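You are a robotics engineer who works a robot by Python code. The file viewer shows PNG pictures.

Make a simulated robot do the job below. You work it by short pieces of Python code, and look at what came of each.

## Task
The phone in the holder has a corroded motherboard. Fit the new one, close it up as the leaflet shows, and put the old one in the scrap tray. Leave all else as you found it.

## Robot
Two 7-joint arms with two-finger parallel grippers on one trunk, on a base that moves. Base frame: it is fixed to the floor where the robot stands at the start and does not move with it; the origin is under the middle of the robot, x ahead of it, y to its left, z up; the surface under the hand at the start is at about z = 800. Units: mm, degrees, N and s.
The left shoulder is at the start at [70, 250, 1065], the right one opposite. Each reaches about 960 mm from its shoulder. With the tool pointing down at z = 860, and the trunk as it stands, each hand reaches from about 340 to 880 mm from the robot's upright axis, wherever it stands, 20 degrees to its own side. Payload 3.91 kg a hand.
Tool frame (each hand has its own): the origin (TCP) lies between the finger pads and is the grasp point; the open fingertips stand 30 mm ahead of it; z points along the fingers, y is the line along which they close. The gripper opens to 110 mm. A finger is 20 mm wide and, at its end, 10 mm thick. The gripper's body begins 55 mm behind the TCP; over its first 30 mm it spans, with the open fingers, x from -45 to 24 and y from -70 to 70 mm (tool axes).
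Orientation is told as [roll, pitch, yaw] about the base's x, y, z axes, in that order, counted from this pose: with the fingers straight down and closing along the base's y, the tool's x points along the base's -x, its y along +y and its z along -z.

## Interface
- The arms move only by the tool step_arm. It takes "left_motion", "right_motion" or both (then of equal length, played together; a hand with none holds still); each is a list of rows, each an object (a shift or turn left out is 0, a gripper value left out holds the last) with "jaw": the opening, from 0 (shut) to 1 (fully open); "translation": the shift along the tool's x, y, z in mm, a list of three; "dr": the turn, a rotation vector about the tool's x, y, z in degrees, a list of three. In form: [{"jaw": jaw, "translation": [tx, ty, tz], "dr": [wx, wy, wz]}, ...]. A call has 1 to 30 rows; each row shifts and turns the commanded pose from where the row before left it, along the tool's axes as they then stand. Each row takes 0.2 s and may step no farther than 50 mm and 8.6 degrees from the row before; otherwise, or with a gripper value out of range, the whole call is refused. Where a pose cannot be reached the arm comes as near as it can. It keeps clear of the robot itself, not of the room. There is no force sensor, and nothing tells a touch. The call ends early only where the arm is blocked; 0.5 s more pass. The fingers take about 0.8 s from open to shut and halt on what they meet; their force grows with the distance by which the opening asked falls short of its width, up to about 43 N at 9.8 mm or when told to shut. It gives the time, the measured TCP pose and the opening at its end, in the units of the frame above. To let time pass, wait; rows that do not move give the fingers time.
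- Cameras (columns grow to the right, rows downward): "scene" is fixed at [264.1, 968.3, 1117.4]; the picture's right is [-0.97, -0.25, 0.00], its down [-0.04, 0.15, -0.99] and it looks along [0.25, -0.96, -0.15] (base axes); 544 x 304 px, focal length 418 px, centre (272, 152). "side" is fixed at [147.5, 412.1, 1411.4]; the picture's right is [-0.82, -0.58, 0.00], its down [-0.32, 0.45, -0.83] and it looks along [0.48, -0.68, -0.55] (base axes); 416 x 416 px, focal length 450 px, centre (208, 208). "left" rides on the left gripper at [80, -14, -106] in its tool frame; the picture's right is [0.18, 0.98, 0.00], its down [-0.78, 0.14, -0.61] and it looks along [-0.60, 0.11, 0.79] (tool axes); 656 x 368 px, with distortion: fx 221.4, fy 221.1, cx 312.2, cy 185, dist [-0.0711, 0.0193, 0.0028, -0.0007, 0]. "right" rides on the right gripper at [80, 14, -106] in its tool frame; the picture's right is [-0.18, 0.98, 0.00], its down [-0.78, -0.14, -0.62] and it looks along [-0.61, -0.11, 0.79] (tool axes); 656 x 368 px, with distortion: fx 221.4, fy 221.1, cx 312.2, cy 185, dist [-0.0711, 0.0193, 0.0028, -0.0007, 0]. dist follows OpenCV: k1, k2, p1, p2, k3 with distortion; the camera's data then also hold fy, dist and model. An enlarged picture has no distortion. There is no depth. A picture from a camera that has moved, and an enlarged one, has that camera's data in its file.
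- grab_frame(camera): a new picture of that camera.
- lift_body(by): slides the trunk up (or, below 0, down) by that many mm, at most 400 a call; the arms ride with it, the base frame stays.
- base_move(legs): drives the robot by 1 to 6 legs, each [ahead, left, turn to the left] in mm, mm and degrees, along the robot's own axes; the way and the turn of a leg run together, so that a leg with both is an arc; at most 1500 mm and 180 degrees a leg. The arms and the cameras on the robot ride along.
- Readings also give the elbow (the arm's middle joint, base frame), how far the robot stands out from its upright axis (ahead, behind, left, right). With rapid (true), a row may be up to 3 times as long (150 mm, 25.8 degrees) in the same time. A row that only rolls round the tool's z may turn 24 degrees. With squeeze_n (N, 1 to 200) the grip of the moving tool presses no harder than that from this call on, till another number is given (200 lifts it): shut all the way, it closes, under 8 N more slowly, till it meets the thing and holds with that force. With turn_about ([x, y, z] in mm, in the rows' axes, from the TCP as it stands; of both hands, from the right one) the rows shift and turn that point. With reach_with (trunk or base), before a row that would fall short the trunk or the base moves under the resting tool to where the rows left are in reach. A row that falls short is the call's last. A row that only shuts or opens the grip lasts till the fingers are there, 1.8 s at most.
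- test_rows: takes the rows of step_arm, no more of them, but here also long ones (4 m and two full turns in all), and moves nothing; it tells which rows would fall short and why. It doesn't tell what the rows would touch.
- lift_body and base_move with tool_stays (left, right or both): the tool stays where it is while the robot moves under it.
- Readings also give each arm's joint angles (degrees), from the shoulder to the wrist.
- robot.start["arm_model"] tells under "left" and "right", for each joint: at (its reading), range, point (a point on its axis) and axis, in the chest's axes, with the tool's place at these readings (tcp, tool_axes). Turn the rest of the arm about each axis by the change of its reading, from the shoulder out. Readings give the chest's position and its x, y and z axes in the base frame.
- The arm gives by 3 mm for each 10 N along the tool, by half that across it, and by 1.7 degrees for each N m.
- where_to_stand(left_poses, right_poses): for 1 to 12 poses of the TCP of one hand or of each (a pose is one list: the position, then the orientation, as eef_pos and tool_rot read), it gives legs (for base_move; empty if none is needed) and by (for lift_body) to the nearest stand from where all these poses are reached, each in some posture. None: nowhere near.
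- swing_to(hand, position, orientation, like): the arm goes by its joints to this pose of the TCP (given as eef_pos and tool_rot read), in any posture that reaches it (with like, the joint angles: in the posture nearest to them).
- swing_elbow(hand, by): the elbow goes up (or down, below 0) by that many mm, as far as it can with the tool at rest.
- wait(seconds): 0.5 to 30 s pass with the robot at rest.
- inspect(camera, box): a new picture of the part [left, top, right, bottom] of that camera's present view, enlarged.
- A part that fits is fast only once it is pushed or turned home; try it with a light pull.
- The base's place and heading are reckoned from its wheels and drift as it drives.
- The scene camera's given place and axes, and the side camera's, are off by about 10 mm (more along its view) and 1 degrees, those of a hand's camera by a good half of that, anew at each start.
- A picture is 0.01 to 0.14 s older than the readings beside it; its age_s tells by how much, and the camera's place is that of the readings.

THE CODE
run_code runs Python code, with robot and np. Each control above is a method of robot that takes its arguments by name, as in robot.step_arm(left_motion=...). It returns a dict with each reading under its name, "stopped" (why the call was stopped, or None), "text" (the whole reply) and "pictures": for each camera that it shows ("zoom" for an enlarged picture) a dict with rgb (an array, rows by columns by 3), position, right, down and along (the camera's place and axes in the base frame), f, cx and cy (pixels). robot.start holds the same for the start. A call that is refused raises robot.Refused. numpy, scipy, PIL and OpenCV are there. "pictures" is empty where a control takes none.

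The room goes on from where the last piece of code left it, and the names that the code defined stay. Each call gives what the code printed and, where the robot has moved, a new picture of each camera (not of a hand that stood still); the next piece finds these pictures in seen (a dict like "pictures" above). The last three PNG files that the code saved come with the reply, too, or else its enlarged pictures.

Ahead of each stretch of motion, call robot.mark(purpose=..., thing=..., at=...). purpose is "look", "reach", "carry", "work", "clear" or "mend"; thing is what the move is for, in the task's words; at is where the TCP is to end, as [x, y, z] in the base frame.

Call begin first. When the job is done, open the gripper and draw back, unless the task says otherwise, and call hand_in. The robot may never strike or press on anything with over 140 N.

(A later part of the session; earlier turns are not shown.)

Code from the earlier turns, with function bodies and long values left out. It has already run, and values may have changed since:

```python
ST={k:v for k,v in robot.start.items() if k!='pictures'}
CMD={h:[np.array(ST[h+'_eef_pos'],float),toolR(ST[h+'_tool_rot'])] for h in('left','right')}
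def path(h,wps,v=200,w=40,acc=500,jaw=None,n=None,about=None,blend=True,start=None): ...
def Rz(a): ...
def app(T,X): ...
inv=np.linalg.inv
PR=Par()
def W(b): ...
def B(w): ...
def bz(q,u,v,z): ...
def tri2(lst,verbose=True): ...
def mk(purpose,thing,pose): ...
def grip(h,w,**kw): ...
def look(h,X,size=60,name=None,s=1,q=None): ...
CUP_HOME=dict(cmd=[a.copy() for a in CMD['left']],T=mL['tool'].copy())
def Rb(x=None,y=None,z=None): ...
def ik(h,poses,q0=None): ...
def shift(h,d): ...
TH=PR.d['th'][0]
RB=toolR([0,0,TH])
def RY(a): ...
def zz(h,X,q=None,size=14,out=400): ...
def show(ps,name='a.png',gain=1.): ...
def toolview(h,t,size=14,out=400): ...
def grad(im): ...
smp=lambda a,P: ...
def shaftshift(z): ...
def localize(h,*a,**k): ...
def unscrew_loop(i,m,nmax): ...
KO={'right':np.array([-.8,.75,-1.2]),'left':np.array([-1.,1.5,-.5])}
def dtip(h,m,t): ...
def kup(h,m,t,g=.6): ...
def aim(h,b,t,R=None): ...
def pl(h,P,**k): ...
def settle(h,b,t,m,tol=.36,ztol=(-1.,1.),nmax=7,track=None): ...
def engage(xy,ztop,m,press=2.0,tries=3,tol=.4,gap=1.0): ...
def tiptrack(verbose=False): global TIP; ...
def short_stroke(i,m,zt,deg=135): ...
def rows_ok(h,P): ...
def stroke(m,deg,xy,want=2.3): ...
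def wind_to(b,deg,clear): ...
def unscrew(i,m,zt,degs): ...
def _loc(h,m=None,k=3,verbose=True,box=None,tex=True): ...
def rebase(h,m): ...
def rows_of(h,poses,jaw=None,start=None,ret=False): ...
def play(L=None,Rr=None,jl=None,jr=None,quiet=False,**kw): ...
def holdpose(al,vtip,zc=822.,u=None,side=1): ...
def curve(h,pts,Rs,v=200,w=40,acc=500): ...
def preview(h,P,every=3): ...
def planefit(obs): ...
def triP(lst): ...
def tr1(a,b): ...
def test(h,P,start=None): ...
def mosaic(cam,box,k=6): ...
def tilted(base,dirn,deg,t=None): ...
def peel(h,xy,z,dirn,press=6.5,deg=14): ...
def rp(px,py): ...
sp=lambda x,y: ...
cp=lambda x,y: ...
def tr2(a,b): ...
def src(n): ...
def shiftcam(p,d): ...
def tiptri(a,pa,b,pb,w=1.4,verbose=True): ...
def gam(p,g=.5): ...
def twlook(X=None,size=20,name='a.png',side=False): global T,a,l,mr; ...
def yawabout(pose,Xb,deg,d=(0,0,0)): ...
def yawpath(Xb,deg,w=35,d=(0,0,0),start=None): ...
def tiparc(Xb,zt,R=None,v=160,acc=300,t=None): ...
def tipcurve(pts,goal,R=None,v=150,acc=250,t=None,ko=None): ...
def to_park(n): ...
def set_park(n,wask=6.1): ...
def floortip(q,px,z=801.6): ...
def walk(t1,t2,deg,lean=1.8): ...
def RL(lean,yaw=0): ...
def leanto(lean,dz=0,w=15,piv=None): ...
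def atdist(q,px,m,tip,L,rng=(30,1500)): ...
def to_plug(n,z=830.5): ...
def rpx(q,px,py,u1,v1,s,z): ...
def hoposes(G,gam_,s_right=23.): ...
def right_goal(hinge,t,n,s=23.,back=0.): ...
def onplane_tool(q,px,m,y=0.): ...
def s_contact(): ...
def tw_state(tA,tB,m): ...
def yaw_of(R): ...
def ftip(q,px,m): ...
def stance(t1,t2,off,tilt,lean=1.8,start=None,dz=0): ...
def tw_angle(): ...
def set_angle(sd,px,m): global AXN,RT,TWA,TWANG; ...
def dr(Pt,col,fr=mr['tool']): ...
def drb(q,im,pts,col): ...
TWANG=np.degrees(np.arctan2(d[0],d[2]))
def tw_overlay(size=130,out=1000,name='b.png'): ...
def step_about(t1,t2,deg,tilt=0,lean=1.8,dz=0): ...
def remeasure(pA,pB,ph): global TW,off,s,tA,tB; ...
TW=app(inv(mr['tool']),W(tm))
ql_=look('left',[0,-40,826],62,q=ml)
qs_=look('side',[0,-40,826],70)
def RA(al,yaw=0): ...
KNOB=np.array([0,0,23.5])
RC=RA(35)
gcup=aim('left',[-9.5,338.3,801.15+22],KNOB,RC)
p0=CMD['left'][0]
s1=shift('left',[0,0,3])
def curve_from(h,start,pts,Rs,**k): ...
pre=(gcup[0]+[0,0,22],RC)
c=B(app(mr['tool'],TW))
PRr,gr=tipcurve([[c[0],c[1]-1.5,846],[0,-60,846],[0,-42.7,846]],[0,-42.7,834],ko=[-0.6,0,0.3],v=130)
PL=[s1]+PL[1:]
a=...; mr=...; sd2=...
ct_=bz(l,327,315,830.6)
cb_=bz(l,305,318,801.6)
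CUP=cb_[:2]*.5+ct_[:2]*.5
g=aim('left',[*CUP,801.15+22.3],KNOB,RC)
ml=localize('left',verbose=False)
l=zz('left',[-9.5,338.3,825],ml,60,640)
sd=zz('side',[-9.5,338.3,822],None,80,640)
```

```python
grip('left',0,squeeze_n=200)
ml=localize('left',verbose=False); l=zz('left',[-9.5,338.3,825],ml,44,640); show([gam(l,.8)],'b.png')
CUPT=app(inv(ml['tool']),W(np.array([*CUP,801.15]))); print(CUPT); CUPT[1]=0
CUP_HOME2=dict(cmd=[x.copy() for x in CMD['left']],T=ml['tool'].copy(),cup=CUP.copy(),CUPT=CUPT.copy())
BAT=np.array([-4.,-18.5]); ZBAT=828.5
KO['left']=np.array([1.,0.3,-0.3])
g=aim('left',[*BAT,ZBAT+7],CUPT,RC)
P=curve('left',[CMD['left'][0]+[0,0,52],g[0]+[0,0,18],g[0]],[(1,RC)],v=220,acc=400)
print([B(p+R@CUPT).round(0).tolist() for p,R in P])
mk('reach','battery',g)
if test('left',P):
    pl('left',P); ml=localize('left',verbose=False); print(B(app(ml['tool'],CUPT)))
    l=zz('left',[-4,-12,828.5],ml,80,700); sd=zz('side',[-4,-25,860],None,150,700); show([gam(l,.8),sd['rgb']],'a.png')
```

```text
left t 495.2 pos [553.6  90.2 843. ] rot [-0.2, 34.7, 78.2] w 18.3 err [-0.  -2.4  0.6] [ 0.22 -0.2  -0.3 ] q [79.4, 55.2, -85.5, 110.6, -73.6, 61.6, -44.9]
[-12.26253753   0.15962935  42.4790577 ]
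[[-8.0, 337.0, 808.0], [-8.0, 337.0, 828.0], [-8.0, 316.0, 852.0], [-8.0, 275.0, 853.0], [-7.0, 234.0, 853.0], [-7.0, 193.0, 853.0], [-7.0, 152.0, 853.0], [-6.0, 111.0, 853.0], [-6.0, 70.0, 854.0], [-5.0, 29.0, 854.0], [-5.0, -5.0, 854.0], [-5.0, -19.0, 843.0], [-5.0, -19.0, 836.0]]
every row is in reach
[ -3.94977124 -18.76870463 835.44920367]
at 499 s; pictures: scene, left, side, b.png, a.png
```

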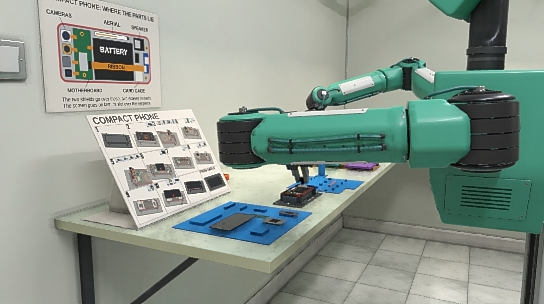

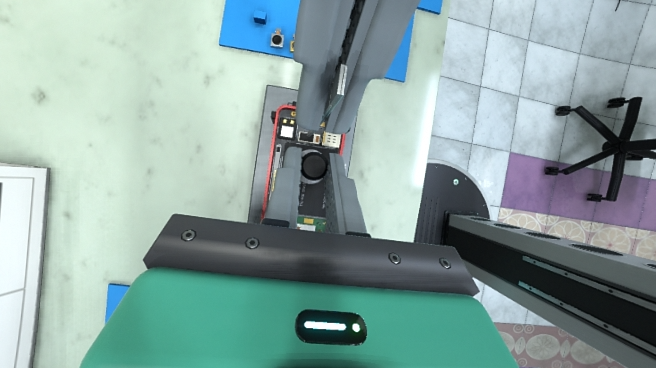

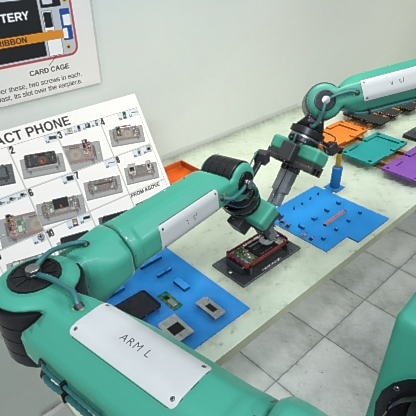

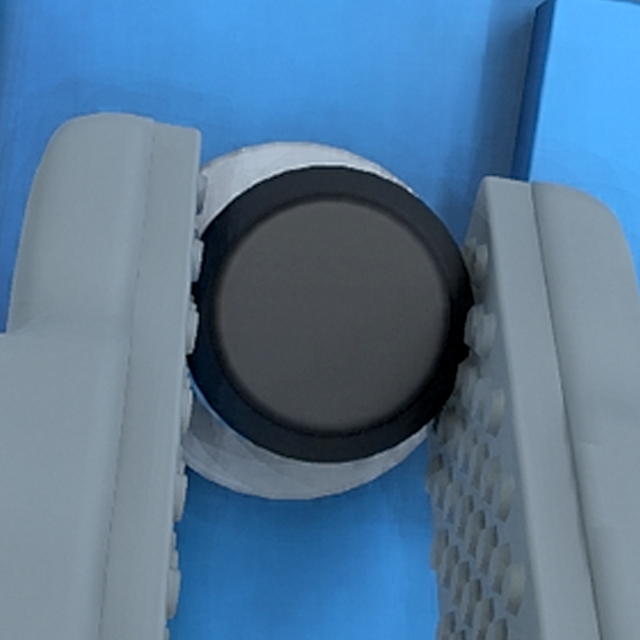

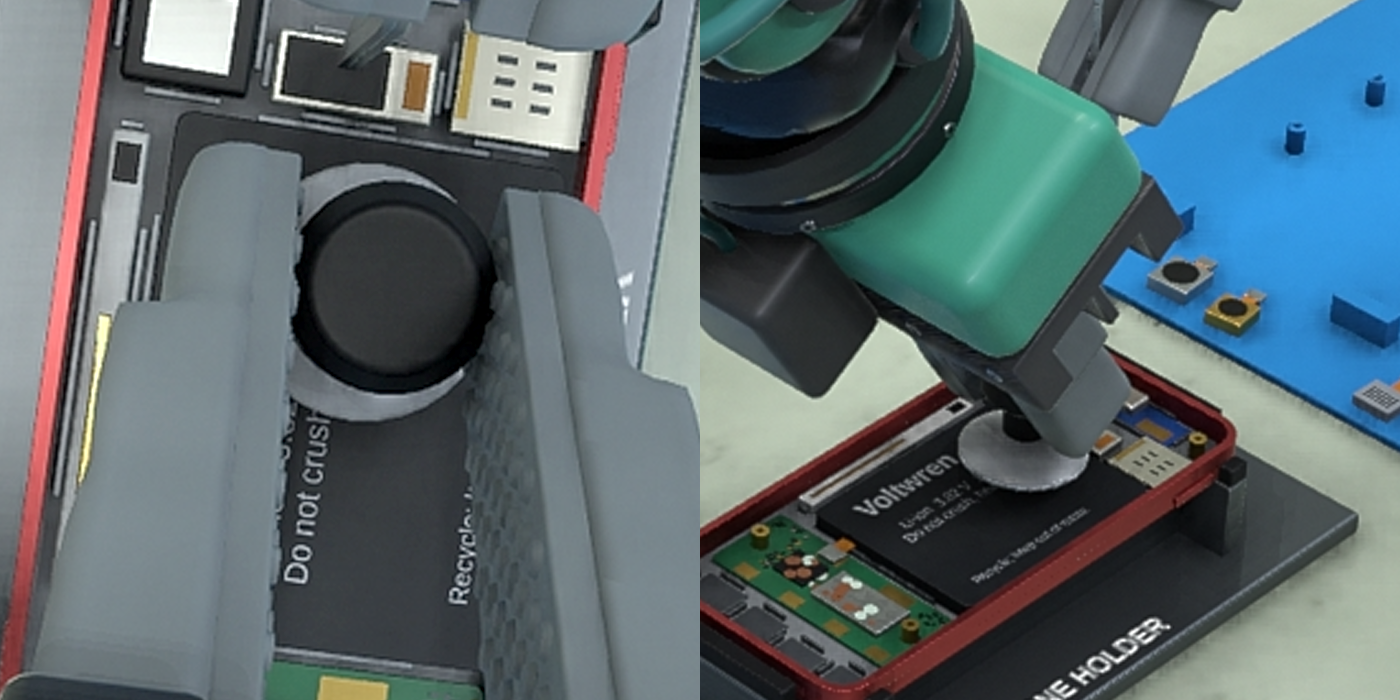

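```python
mr=localize('right',verbose=False)
BAT_IN=dict(R=look('right',[-4,-8,828],90,q=mr),S=look('side',[-4,0,828],90),L=look('left',[-4,-8,828],90,q=ml))
TW=TW+mr['tool'][:3,:3].T@Rz(TH)@np.array([0.16,-0.45,0.4]); print(TW)
kup('left',ml,CUPT,.8); kup('right',mr,TW,.6); print(KO)
gl=aim('left',[BAT[0],BAT[1]-.7,ZBAT-3.0],CUPT); gr=aim('right',[1.,-42.7+.9,827.75-3.3],TW)
mk('reach','battery',gl)
play(path('left',[gl],v=15),path('right',[gr],v=13),quiet=True)
ml=localize('left',verbose=False); mr=localize('right',verbose=False); print(B(app(ml['tool'],CUPT)),B(app(mr['tool'],TW)))
a=zz('right',[-2,-32,830],mr,50,640); sd=zz('side',[-4,-22,832],None,60,640); show([gam(a,.8),gam(sd,.8)],'a.png')
```

```text
[47.74769808 -0.15998683 95.6973815 ]
{'right': array([ 0.17850349, -0.26946096, -0.46599301]), 'left': array([ 1.00815964,  0.06993282, -0.29793941])}
[ -3.92529229 -18.73169777 827.96511485] [  1.56550623 -42.64513738 827.22730367]
at 500 s; pictures: scene, right, left, side, a.png
```

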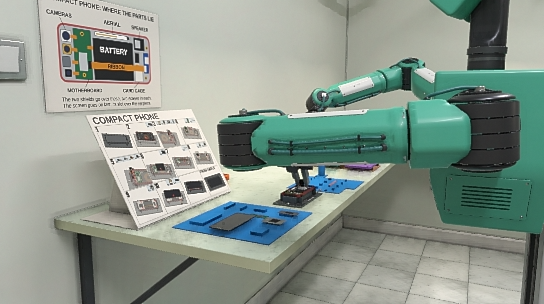

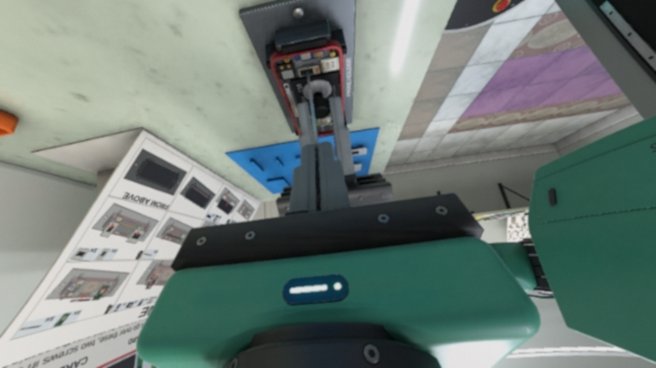

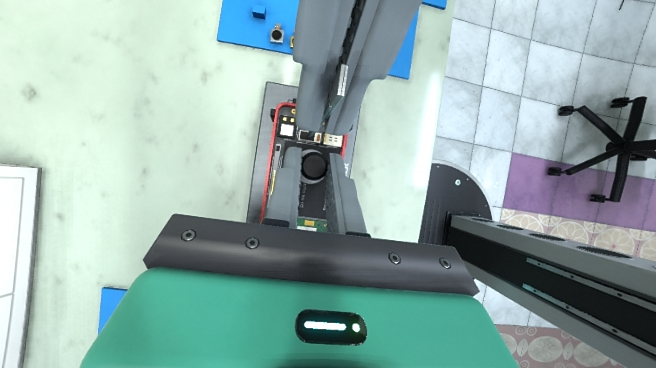

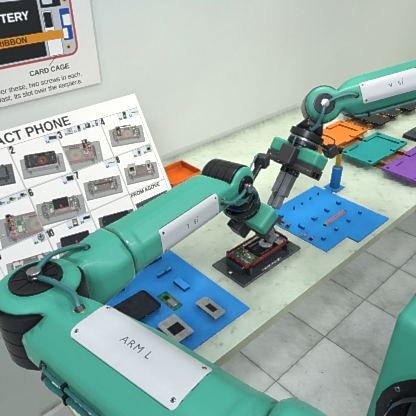

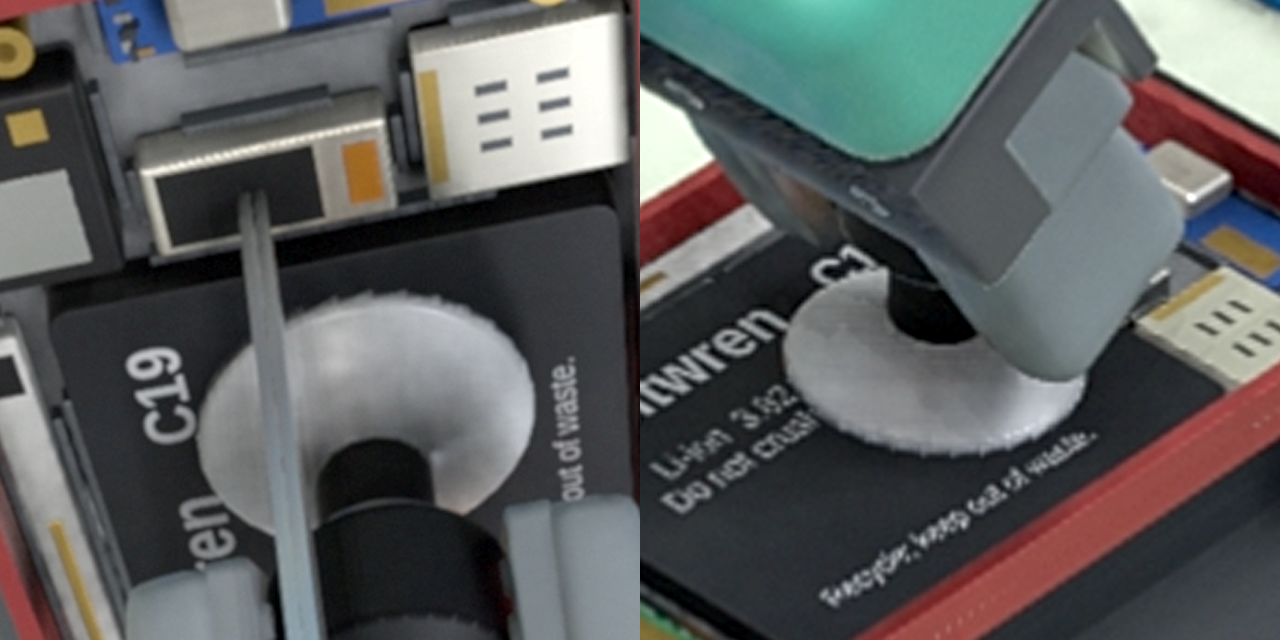

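```python
BAT_POSE=dict(T=ml['tool'].copy(),cmd=[x.copy() for x in CMD['left']],CUPT=CUPT.copy())
g=shift('left',[0,.7+.3,3+3.5]); mk('work','battery',g)
pl('left',path('left',[g],v=7))
ml=localize('left',verbose=False); mr=localize('right',verbose=False); print(B(app(ml['tool'],CUPT)),B(app(mr['tool'],TW)))
a=zz('right',[-2,-32,830],mr,50,640); sd=zz('side',[-4,15,828],None,90,640); show([gam(a,.8),gam(sd,.8)],'a.png')
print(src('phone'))
```

```text
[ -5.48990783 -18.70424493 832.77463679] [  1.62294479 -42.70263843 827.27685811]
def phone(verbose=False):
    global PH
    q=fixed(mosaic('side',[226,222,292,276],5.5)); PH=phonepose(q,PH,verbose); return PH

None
at 501 s; pictures: scene, left, side, a.png
```

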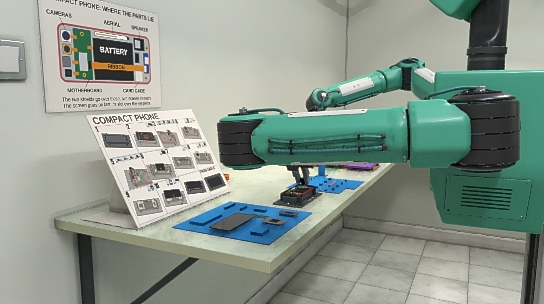

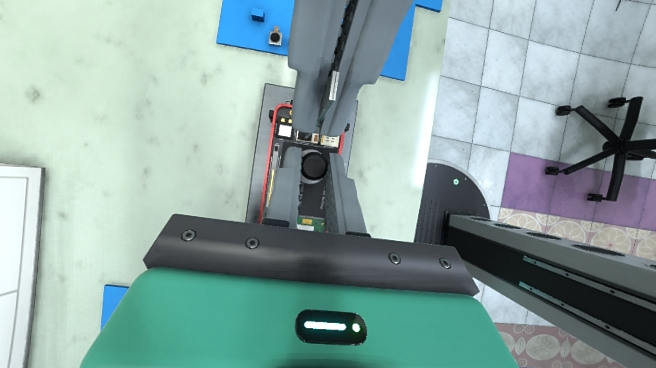

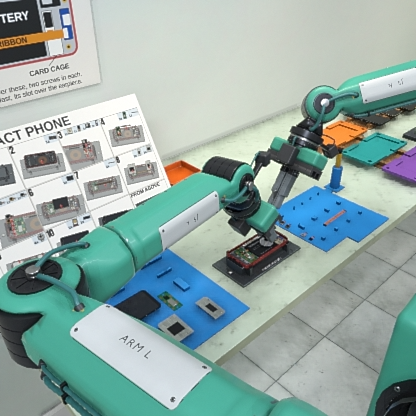

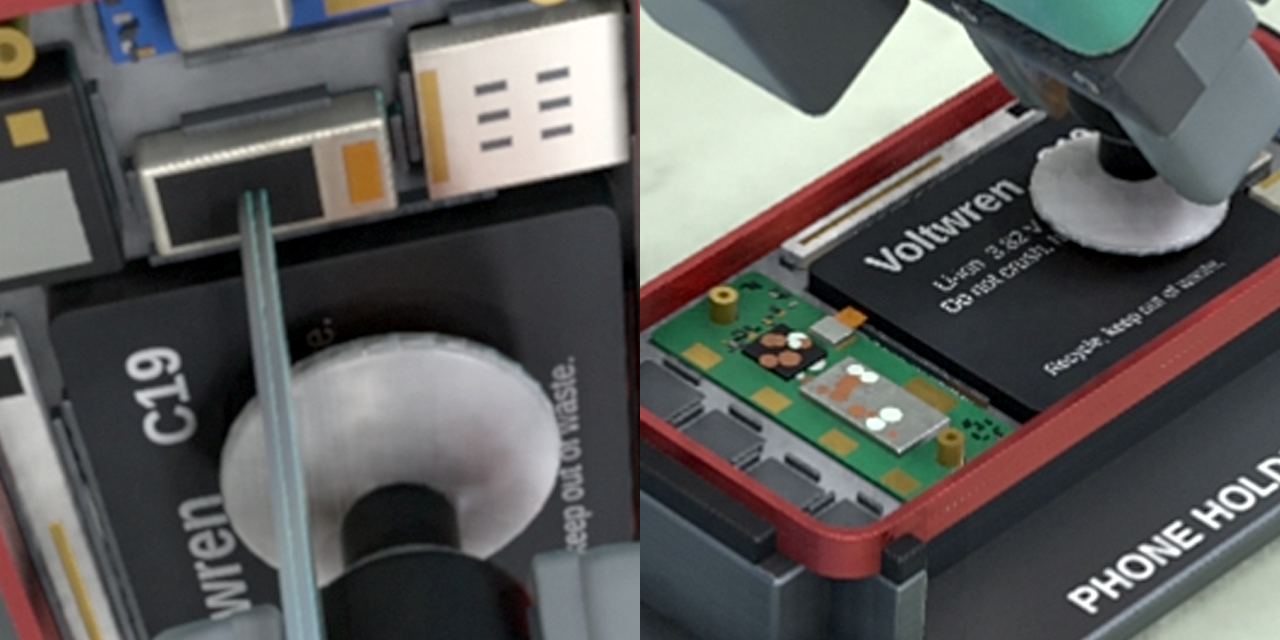

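```python
kup('left',ml,CUPT,.6); print(KO)
gl=aim('left',[BAT[0],BAT[1]-1.1,ZBAT-4.6],CUPT); mk('mend','battery',gl)
pl('left',path('left',[gl],v=15)+[gl])
ml=localize('left',verbose=False); print(B(app(ml['tool'],CUPT)), dtip('left',ml,CUPT))
a=zz('right',[-2,-22,830],mr,44,640); sd=zz('side',[-4,-20,832],None,50,640); show([gam(a,.8),gam(sd,.8)],'a.png')
```

```text
{'right': array([ 0.17850349, -0.26946096, -0.46599301]), 'left': array([ 0.14510659, -0.24735561,  0.15212948])}
[ -3.20128816 -18.98677777 828.00833601] [0.95553473 0.38919015 4.28829693]
at 502 s; pictures: scene, left, side, a.png
```

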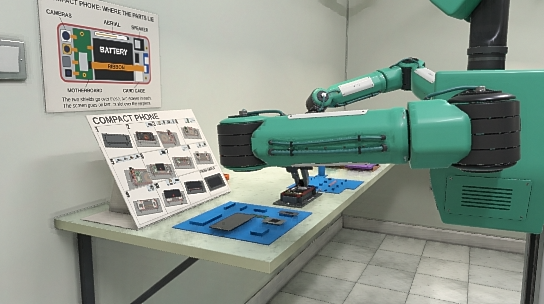

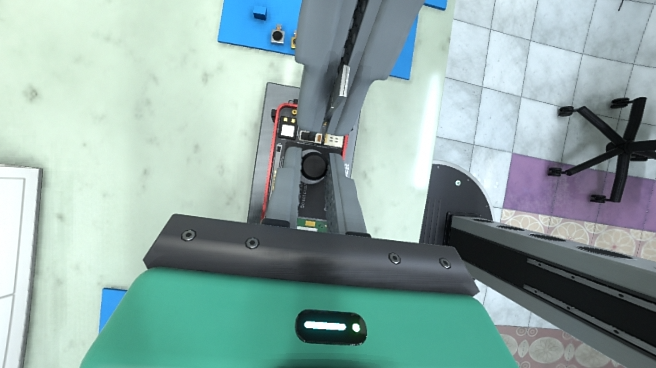

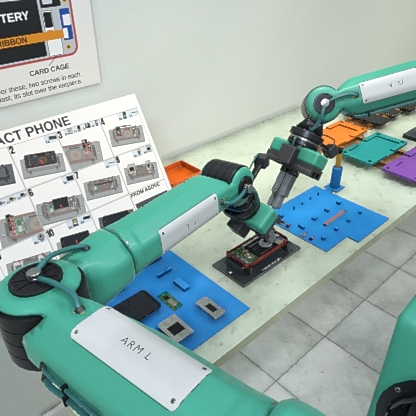

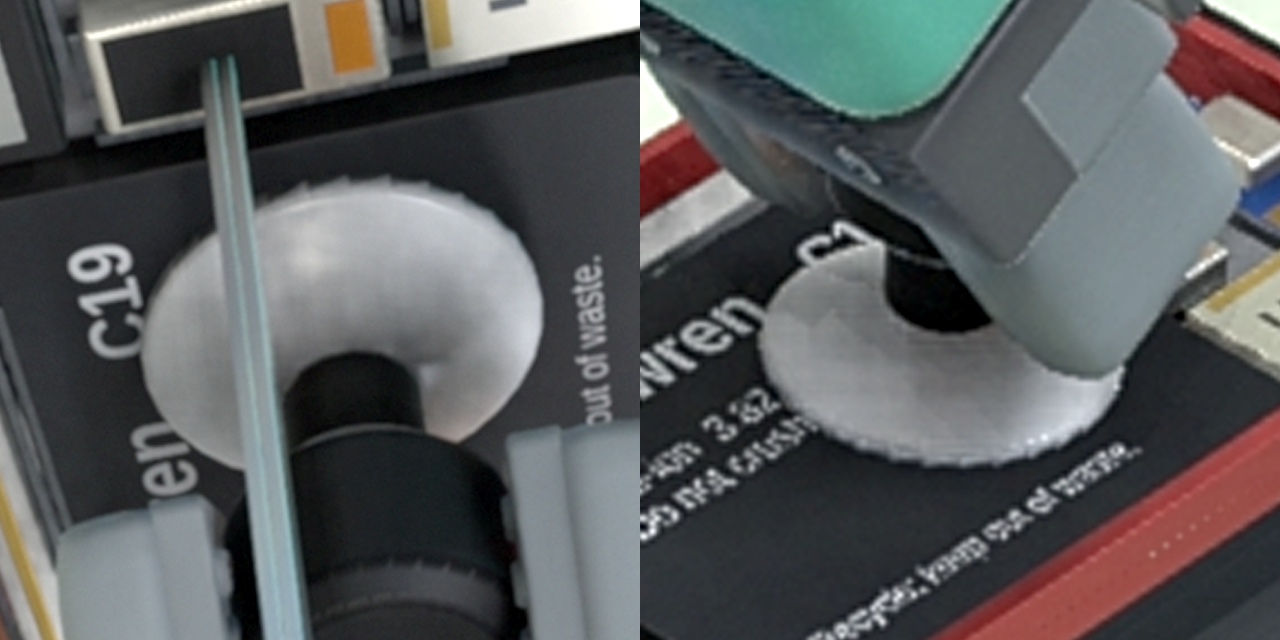

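```python
BAT_POSE=dict(T=ml['tool'].copy(),cmd=[x.copy() for x in CMD['left']],CUPT=CUPT.copy())
g=shift('left',[0.3,1.1,4.6+3.0]); mk('work','battery',g)
pl('left',path('left',[g],v=8))
ml=localize('left',verbose=False); mr=localize('right',verbose=False); print(B(app(ml['tool'],CUPT)),B(app(mr['tool'],TW)),dtip('left',ml,CUPT))
a=zz('right',[-2,-32,830],mr,50,640); sd=zz('side',[-4,15,828],None,90,640); show([gam(a,.8),gam(sd,.8)],'a.png')
```

```text
[ -3.3571542  -18.67955792 831.40851884] [  1.6510332  -42.61449491 827.17504123] [ 0.50219733 -0.38732407  0.02784302]
at 504 s; pictures: scene, left, side, a.png
```

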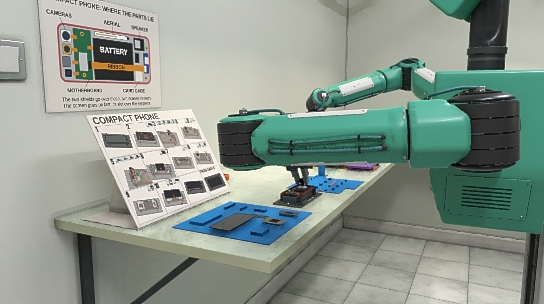

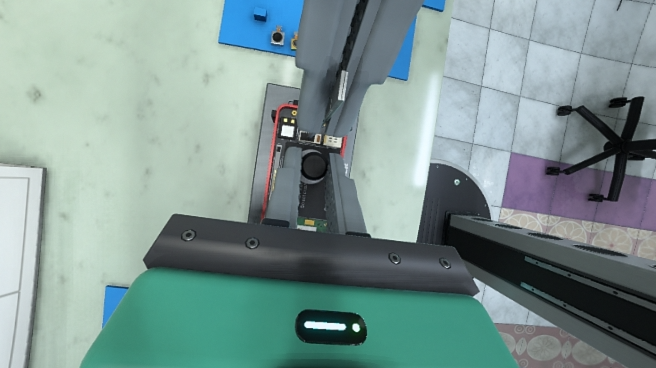

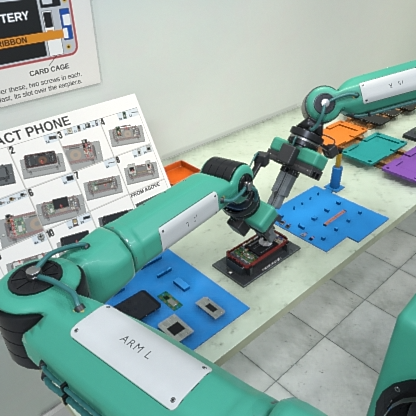

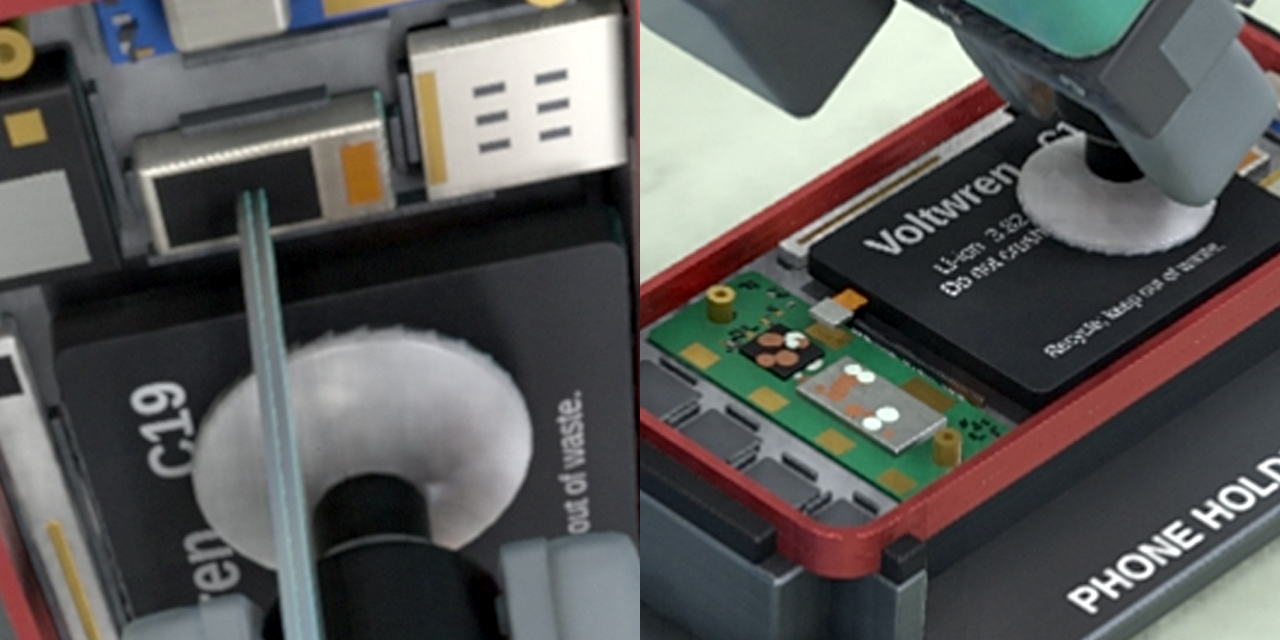

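```python
BAT_UP=dict(T=ml['tool'].copy(),R=zz('right',[-4,-36,831],mr,60,900),S=zz('side',[-4,20,831],None,60,900))
kup('left',ml,CUPT,.5)
BREST=np.array([-39.4,318.2])
g=aim('left',[*BREST,813.3+5],CUPT,RC)
P=curve('left',[CMD['left'][0]+[0,0,34],np.r_[g[0][:2],CMD['left'][0][2]+30],g[0]],[(1,RC)],v=180,acc=300)
print([B(p+R@CUPT).round(0).tolist() for p,R in P])
PRr=path('right',[shift('right',[0,-1,10]),shift('right',[0,-24,20])],v=50,acc=200)
mk('carry','battery',g)
if test('left',P):
    play(P,PRr,quiet=True); ml=localize('left',verbose=False); mr=localize('right',verbose=False); print(B(app(ml['tool'],CUPT)),B(app(mr['tool'],TW)))
    l=zz('left',[-40,328,813],ml,90,640); sd=zz('side',[-40,330,812],None,100,640); show([gam(l,.8),sd['rgb']],'a.png')
    a=zz('right',[0,35,826],mr,66,700); sd=zz('side',[0,35,826],None,66,700); show([gam(a,.8),gam(sd,.8)],'b.png')
```

```text
[[-4.0, -18.0, 837.0], [-4.0, -18.0, 853.0], [-6.0, 3.0, 865.0], [-10.0, 36.0, 865.0], [-13.0, 70.0, 864.0], [-17.0, 103.0, 864.0], [-20.0, 137.0, 864.0], [-24.0, 171.0, 863.0], [-28.0, 204.0, 863.0], [-31.0, 238.0, 862.0], [-35.0, 272.0, 862.0], [-38.0, 305.0, 860.0], [-40.0, 318.0, 839.0], [-40.0, 319.0, 824.0], [-40.0, 319.0, 818.0]]
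every row is in reach
[-39.66655242 318.45719971 818.96863082] [  0.71092129 -64.86712446 843.63825855]
at 508 s; pictures: scene, right, left, side, a.png, b.png
```

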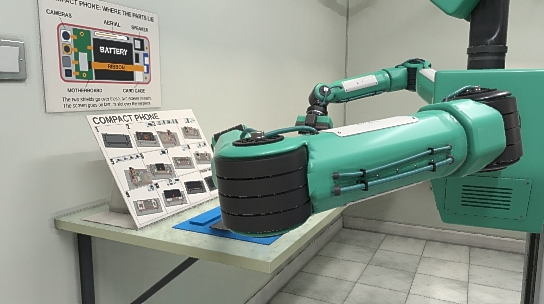

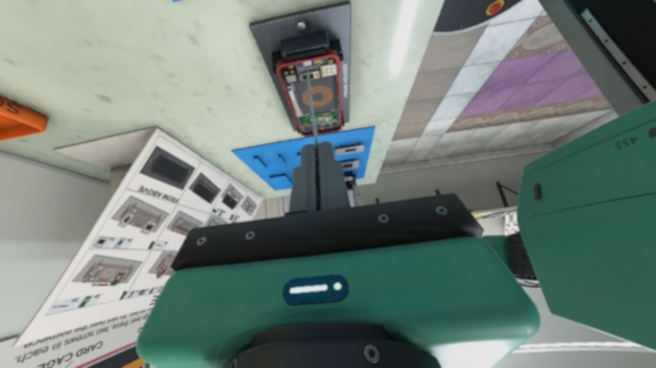

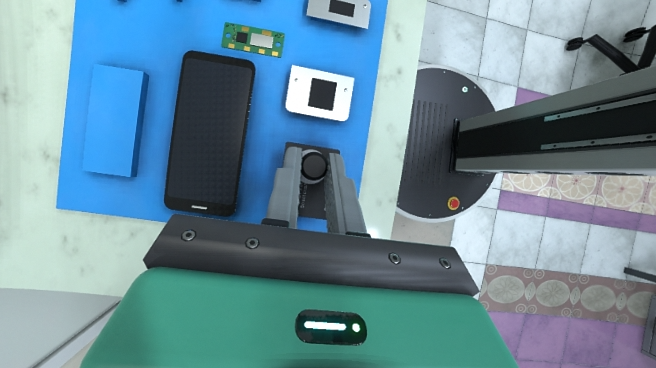

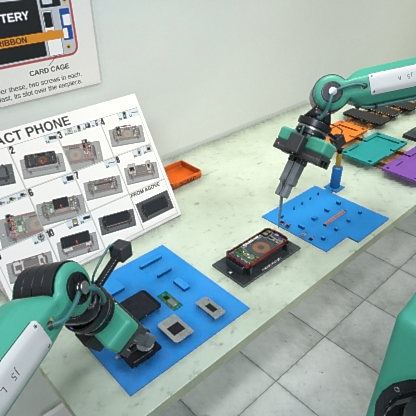

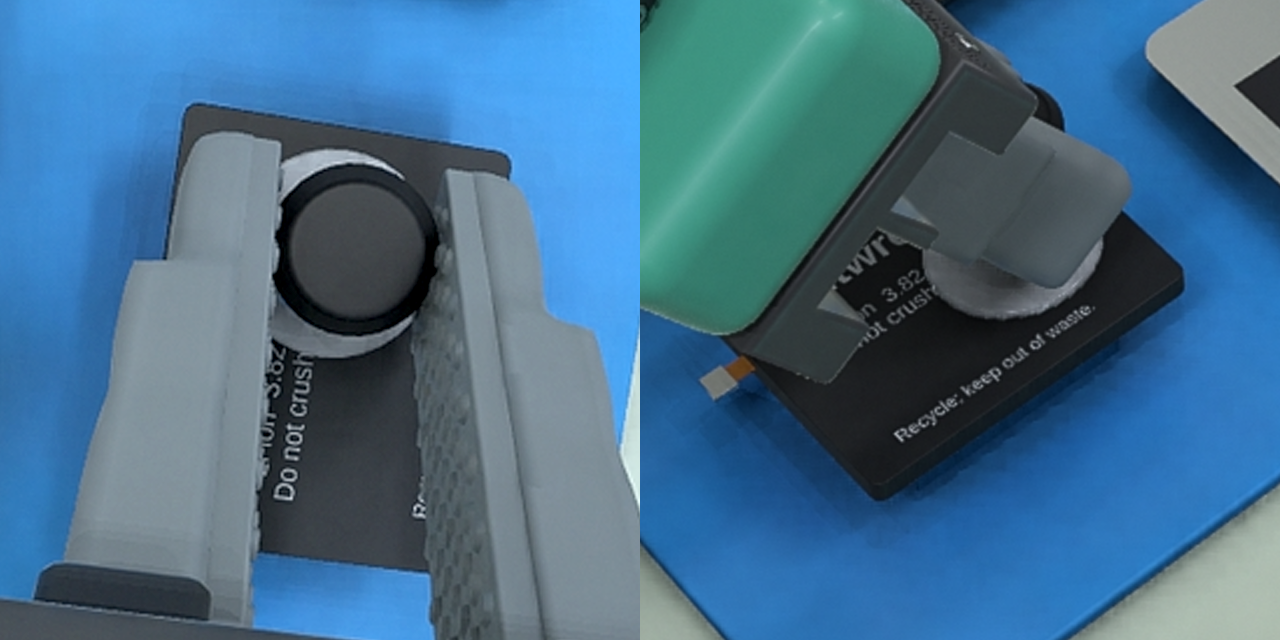

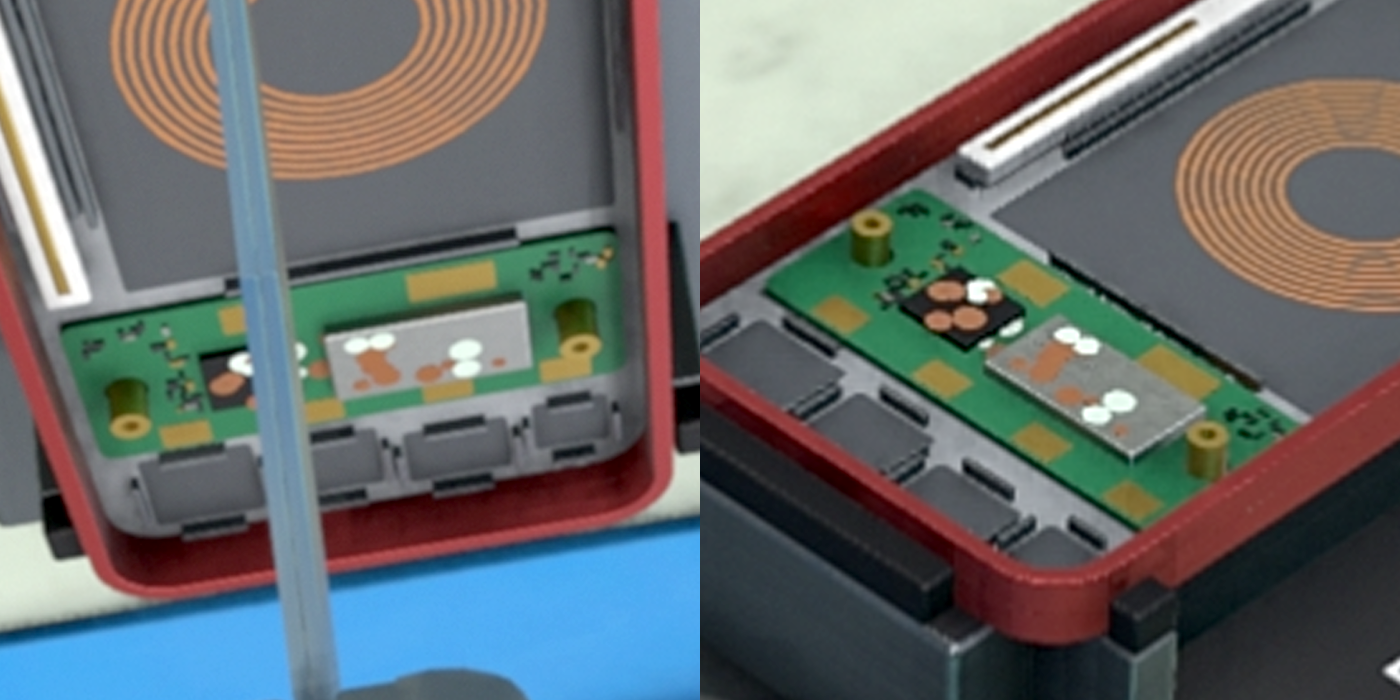

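```python
kup('left',ml,CUPT,.7)
g=aim('left',[*BREST,812.7],CUPT); mk('carry','battery',g); pl('left',path('left',[g],v=15))
ml=localize('left',verbose=False); print(B(app(ml['tool'],CUPT)),dtip('left',ml,CUPT))
BAT_REST=dict(T=ml['tool'].copy(),cmd=[x.copy() for x in CMD['left']],L=zz('left',[-40,322,813],ml,70,900))
a=zz('right',[-8,35,826],mr,40,700); sd=zz('side',[-8,35,826],None,40,700); show([gam(a,.7),gam(sd,.7)],'b.png')
```

```text
[-39.29046177 317.97080433 813.24615712] [ 0.25279838 -0.34952396  1.08595653]
at 509 s; pictures: scene, left, side, b.png
```

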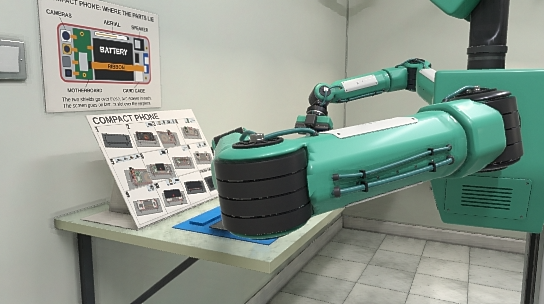

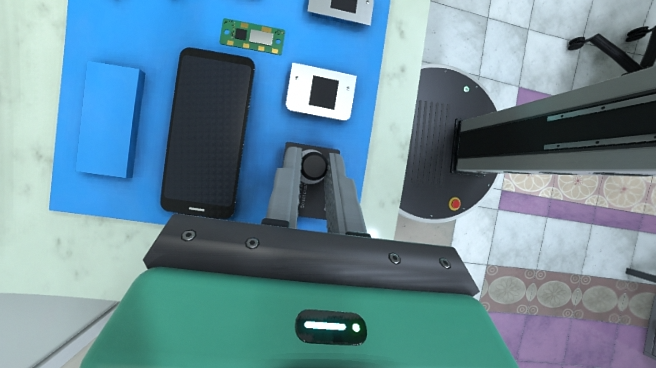

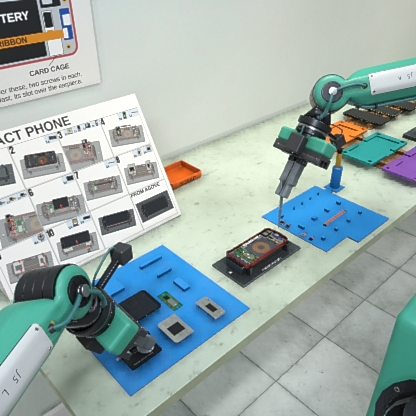

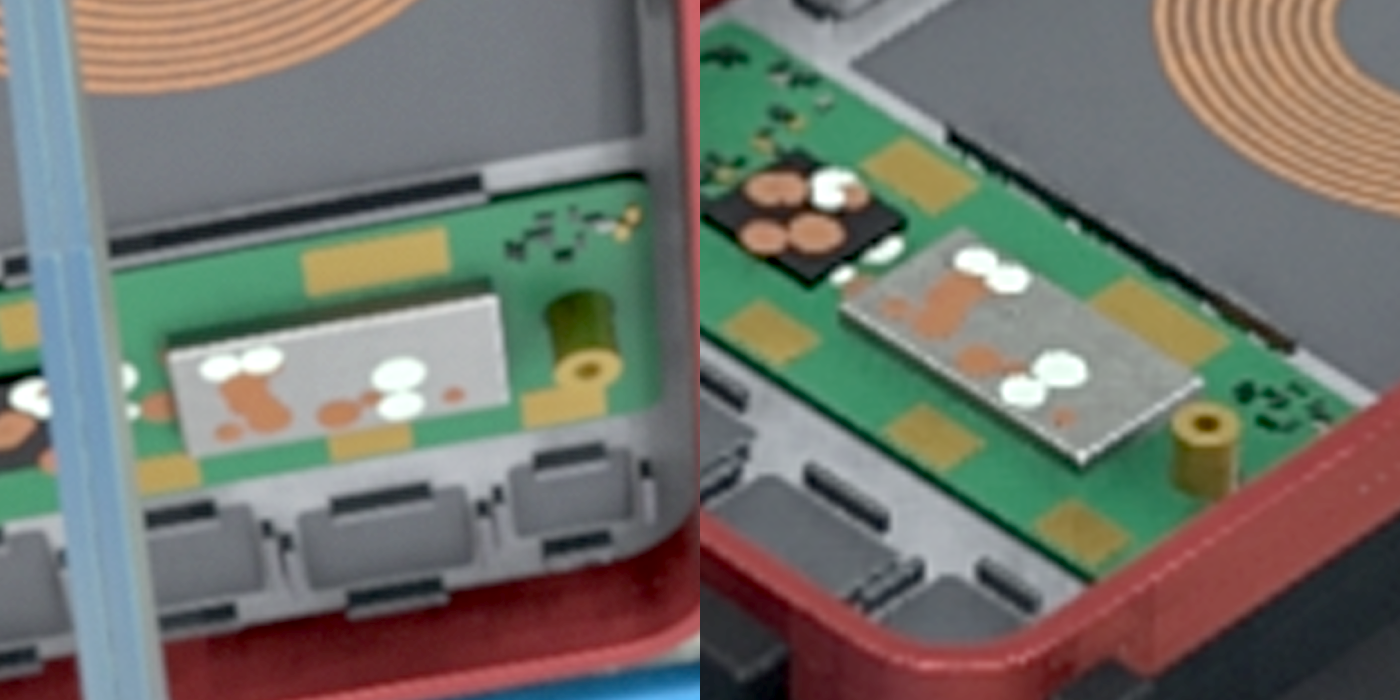

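```python
CAN=np.array([B(tri2([(a,*pa),(sd,*pb)])) for pa,pb in [((167,350),(263,230)),((497,295),(501,382)),((508,403),(382,462)),((190,456),(140,303))]])
tri2([(a,484,198),(sd,591,338)]); tri2([(a,330,514),(sd,106,465)]); tri2([(a,432,500),(sd,186,514)])
print(CAN.mean(0))
FT=np.array([0,0,30.])
CANC=CAN.mean(0)
KO['left']=np.array([0.5,-0.2,0.1])
g=aim('left',[CANC[0]+1,CANC[1],834],FT,RB)
p0=CMD['left'][0]
P=curve('left',[p0+[0,0,40],np.r_[g[0][:2],p0[2]+40],g[0]],[(.1,CMD['left'][1]),(.85,RB),(1,RB)],v=200,acc=400)
preview('left',P,3)
for yaw in (0,180):
    gp=(W(np.array([33,175,841.])),RY(yaw)); 
    for q0 in (ST['right_joint angles'],[10,114,0,126,-64,85,-147],[-40,140,40,115,-55,60,60]):
        (q,e),=ik('right',[gp],q0); print(yaw,q.round(0),round(e,1))
```

```text
B [  2.25  31.22 826.6 ] miss [0.08, 0.08]
B [-16.49  31.44 826.64] miss [0.13, 0.13]
B [-16.59  41.7  826.74] miss [0.01, 0.01]
B [  2.24  41.48 826.86] miss [0.14, 0.14]
B [-16.45  23.81 825.64] miss [0.04, 0.04]
B [ -5.2   52.09 825.4 ] miss [0.13, 0.13]
B [-11.39  52.11 825.61] miss [0.11, 0.11]
[ -7.14591528  36.46261005 826.70771331]
every row is in reach
[ 79.  56. -84. 116. -76.  61. -39.] 0.0 [-40. 333. 862.] [[-260.0, 740.0, 1021.0], [-40.0, 441.0, 1017.0]]
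[ 84.  47. -84. 114. -75.  69. -45.] 0.0 [-35. 289. 894.] [[-210.0, 703.0, 1037.0], [-23.0, 384.0, 1058.0]]
[ 87.  34. -86. 108. -77.  76. -58.] 0.0 [-28. 224. 894.] [[-148.0, 634.0, 1048.0], [-5.0, 293.0, 1070.0]]
[ 90.  21. -88. 101. -80.  82. -73.] 0.0 [-20. 160. 894.] [[-104.0, 553.0, 1065.0], [2.0, 199.0, 1079.0]]
[ 93.   8. -91.  93. -84.  87. -89.] 0.0 [-13.  95. 894.] [[-81.0, 468.0, 1085.0], [-4.0, 106.0, 1083.0]]
[ 93.  -1. -93.  84. -87.  87. -98.] 0.0 [ -7.  37. 871.] [[-76.0, 400.0, 1080.0], [-7.0, 37.0, 1061.0]]
0 [-66. 147.  58. 113. 101. -46.  76.] 97.5
0 [ -66.  147.   58.  113.  -79.   46. -104.] 97.6
0 [-66. 147.  58. 113. 101. -46.  76.] 97.5
180 [-66. 147.  58. 113. -79.  46.  76.] 97.7
180 [ -61.  147.   38.  118. -164.   -3. -172.] 183.3
180 [-66. 147.  58. 113. -79.  46.  76.] 97.7
at 509 s; pictures: scene, side
```

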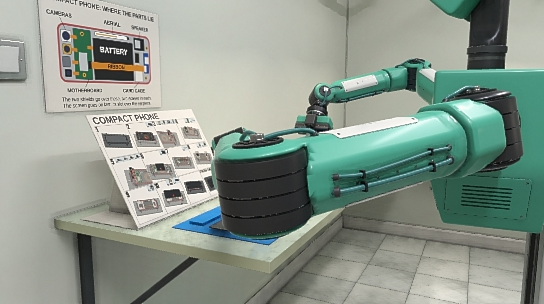

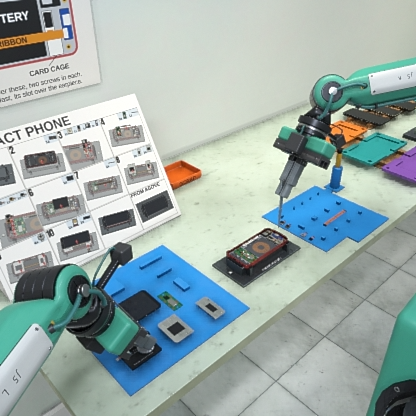

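```python
for b_ in ([78,30,829],[78,10,829],[90,0,829]):
    (q,e),=ik('right',[(W(np.array(b_,float)),RB)],[-40,140,40,115,-55,60,-120]); (q2,e2),=ik('left',[(W(np.array(b_,float)),RB)],[93,-1,-93,84,-87,87,-98]); print(b_,q.round(0),round(e,1),q2.round(0),round(e2,1))
mk('clear','suction cup',CMD['left']); grip('left',30)
P=curve('left',[p0+[0,0,44],np.r_[g[0][:2],p0[2]+44],g[0]],[(.1,CMD['left'][1]),(.85,RB),(1,RB)],v=200,acc=400)
mk('reach','old motherboard',g)
play(P,jl=[30,30,30,30,17],quiet=True)
ml=localize('left',verbose=False); print(B(app(ml['tool'],FT)),ST['left_width'],yaw_of(ml['tool'][:3,:3]))
l=zz('left',[-7,36.5,827],ml,56,700); a=zz('right',[-7,36.5,828],mr,56,700); show([gam(l,.8),gam(a,.8)],'a.png')
sd=zz('side',[-40,325,818],None,90,500); show([sd['rgb']],'b.png')
```

```text
[78, 30, 829] [ -66.  147.   51.  102.  -74.   57. -119.] 24.1 [  89.   -6.  -96.   65.  -89.   85. -112.] 0.0
[78, 10, 829] [ -66.  147.   50.  101.  -73.   59. -120.] 13.3 [  89.  -10.  -95.   61.  -89.   85. -112.] 0.0
[90, 0, 829] [ -66.  147.   49.   98.  -72.   59. -123.] 12.4 [  88.  -12.  -95.   56.  -89.   85. -115.] 0.0
left t 509.5 pos [518.8  77.3 854.4] rot [0.0, 34.8, 78.3] w 30.3 err [-0.6 -2.9  0.6] [ 0.16 -0.02 -0.32] q [78.9, 55.7, -84.7, 116.6, -76.6, 60.8, -38.8]
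[ -7.27625842  35.14404994 834.5659179 ] 17.5 -90.06353680369243
at 514 s; pictures: scene, left, side, a.png, b.png
```

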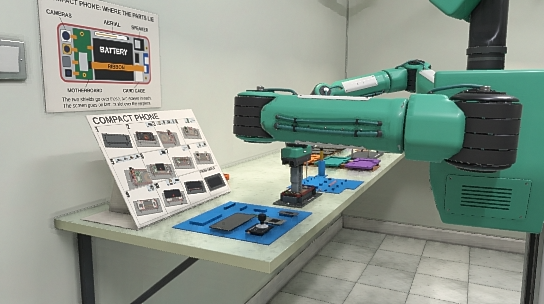

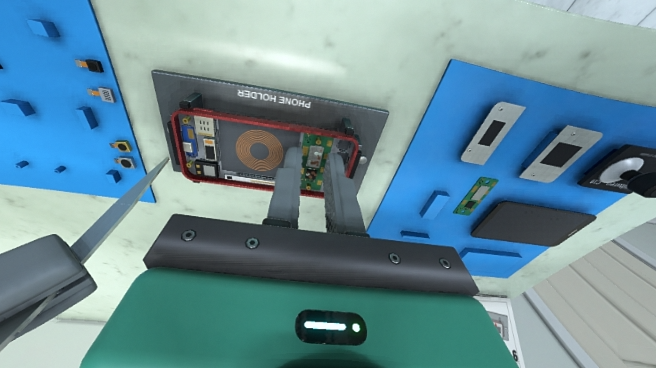

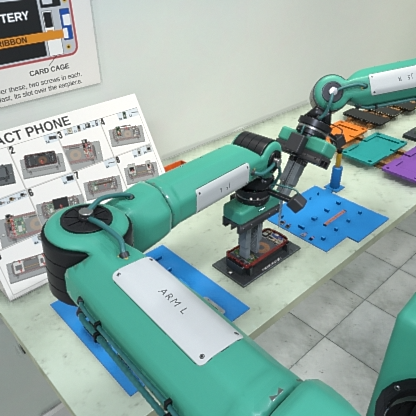

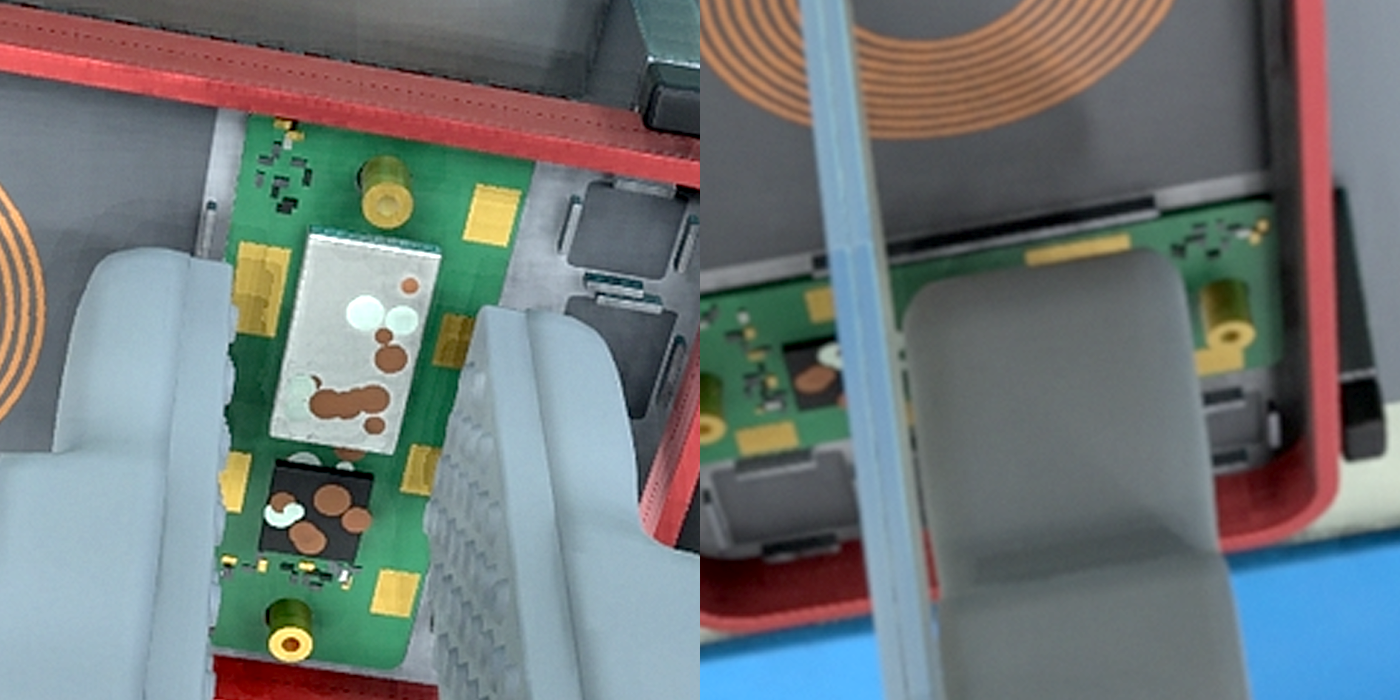

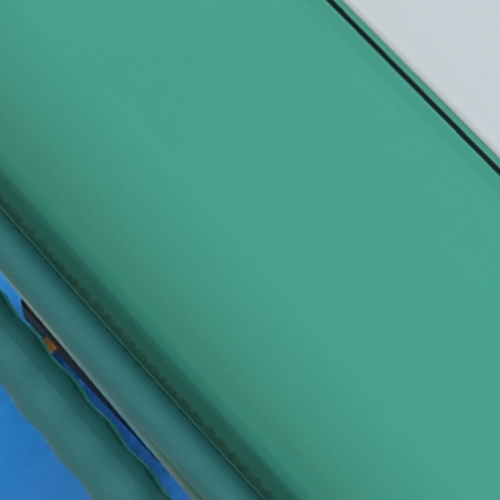

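```python
for b_ in ([72,0,829],[72,-20,829],[72,-40,829],[72,-60,829],[-75,0,829],[-75,-30,829]):
    (q,e),=ik('right',[(W(np.array(b_,float)),RB)],[-40,140,40,115,-55,60,-120]); (q2,e2),=ik('left',[(W(np.array(b_,float)),RB)],[93,-1,-93,84,-87,87,-98]); print(b_,q.round(0),round(e,1),q2.round(0),round(e2,1))
for px in [(309,234),(440,250),(397,453),(272,436)]: print(bz(l,*px,826.7).round(2))
print(bz(l,388,203,829.4).round(2),bz(l,291,643,829.4).round(2))
print({k:np.round(v,1).tolist() for k,v in PR.d.items() if not(k[0] in 'PQ' and len(k)==2)})
```

```text
[72, 0, 829] [ -66.  147.   50.  101.  -73.   60. -120.] 6.2 [  89.  -10.  -95.   61.  -89.   85. -112.] 0.0
[72, -20, 829] [ -64.  147.   47.  100.  -71.   60. -123.] 0.0 [  89.  -14.  -95.   57.  -89.   85. -112.] 0.0
[72, -40, 829] [ -61.  147.   42.  100.  -68.   57. -126.] 0.0 [  88.  -17.  -95.   53.  -88.   85. -113.] 0.0
[72, -60, 829] [ -58.  147.   37.  101.  -66.   54. -129.] 0.0 [  88.  -21.  -95.   48.  -88.   85. -115.] 0.0
[-75, 0, 829] [ -55.  147.   41.  126.  -80.   52. -100.] 0.0 [ 90.  -6. -96.  90. -90.  84. -87.] 0.0
[-75, -30, 829] [ -50.  147.   33.  127.  -77.   47. -105.] 0.0 [ 89. -10. -96.  86. -90.  84. -88.] 0.0
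[-16.43  31.49 826.72]
[-16.9   41.72 826.72]
[  2.18  42.23 826.72]
[  2.38  31.74 826.72]
[-21.45  36.62 829.42] [ 21.56  36.67 829.42]
{'scene': [4.3, -5.1, 5.0, 0.5, 0.1, -0.2], 'side': [5.9, 3.5, 4.7, 0.4, -0.6, -0.2], 'left': [-1.5, -3.1, -5.9, -0.1, 0.2, -0.2], 'right': [-4.5, 4.5, -12.0, 0.2, -0.0, 0.2], 'L0': [0.0, 0.8, 0.6, 0.0, 0.0, 0.0], 'R0': [-0.6, 0.2, 0.9, -0.0, -0.0, -0.1], 'L1': [-0.4, -0.0, -0.5, -0.0, -0.0, 0.1], 'gs': [23.0, 45.9, 25.2, -63.2], 'z': [800.8, 803.3, 802.4], 'fin': [9.8, 30.0], 'pA': [682.4, -169.2], 'pB': [428.4, -118.0], 'pC': [734.4, 90.3], 'pD': [480.6, 140.9], 'pE': [561.3, -389.8], 'pF': [519.2, -599.6], 'pG': [380.8, -353.9], 'pH': [364.8, -431.5], 'pI': [337.4, -426.2], 'pJ': [310.8, -557.9], 'pbf': [579.8, -50.1], 'pbn': [537.9, -41.6], 'phfl': [553.2, -174.5], 'phfr': [518.2, -350.5], 'phnl': [466.6, -157.0], 'phnr': [431.3, -332.6], 'th': [-11.4], 'MB': [-90.0, 169.9, 120.2, 384.9], 'MS': [-90.0, 94.9, -334.9, -120.2], 'MT': [-118.0, -200.0], 'HP': [-44.7, 44.7, -89.7, 89.7], 'zz': [801.1, 8.1, 2.0, 2.8], 'org': [492.2, -253.7, -0.0, 0.0], 'R1': [-0.7, 0.1, 0.6, 0.0, -0.0, 0.1], 'L2': [-0.4, -0.2, 0.1, -0.0, 0.1, -0.1]}
at 514 s; pictures: none, as the robot has not moved
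```

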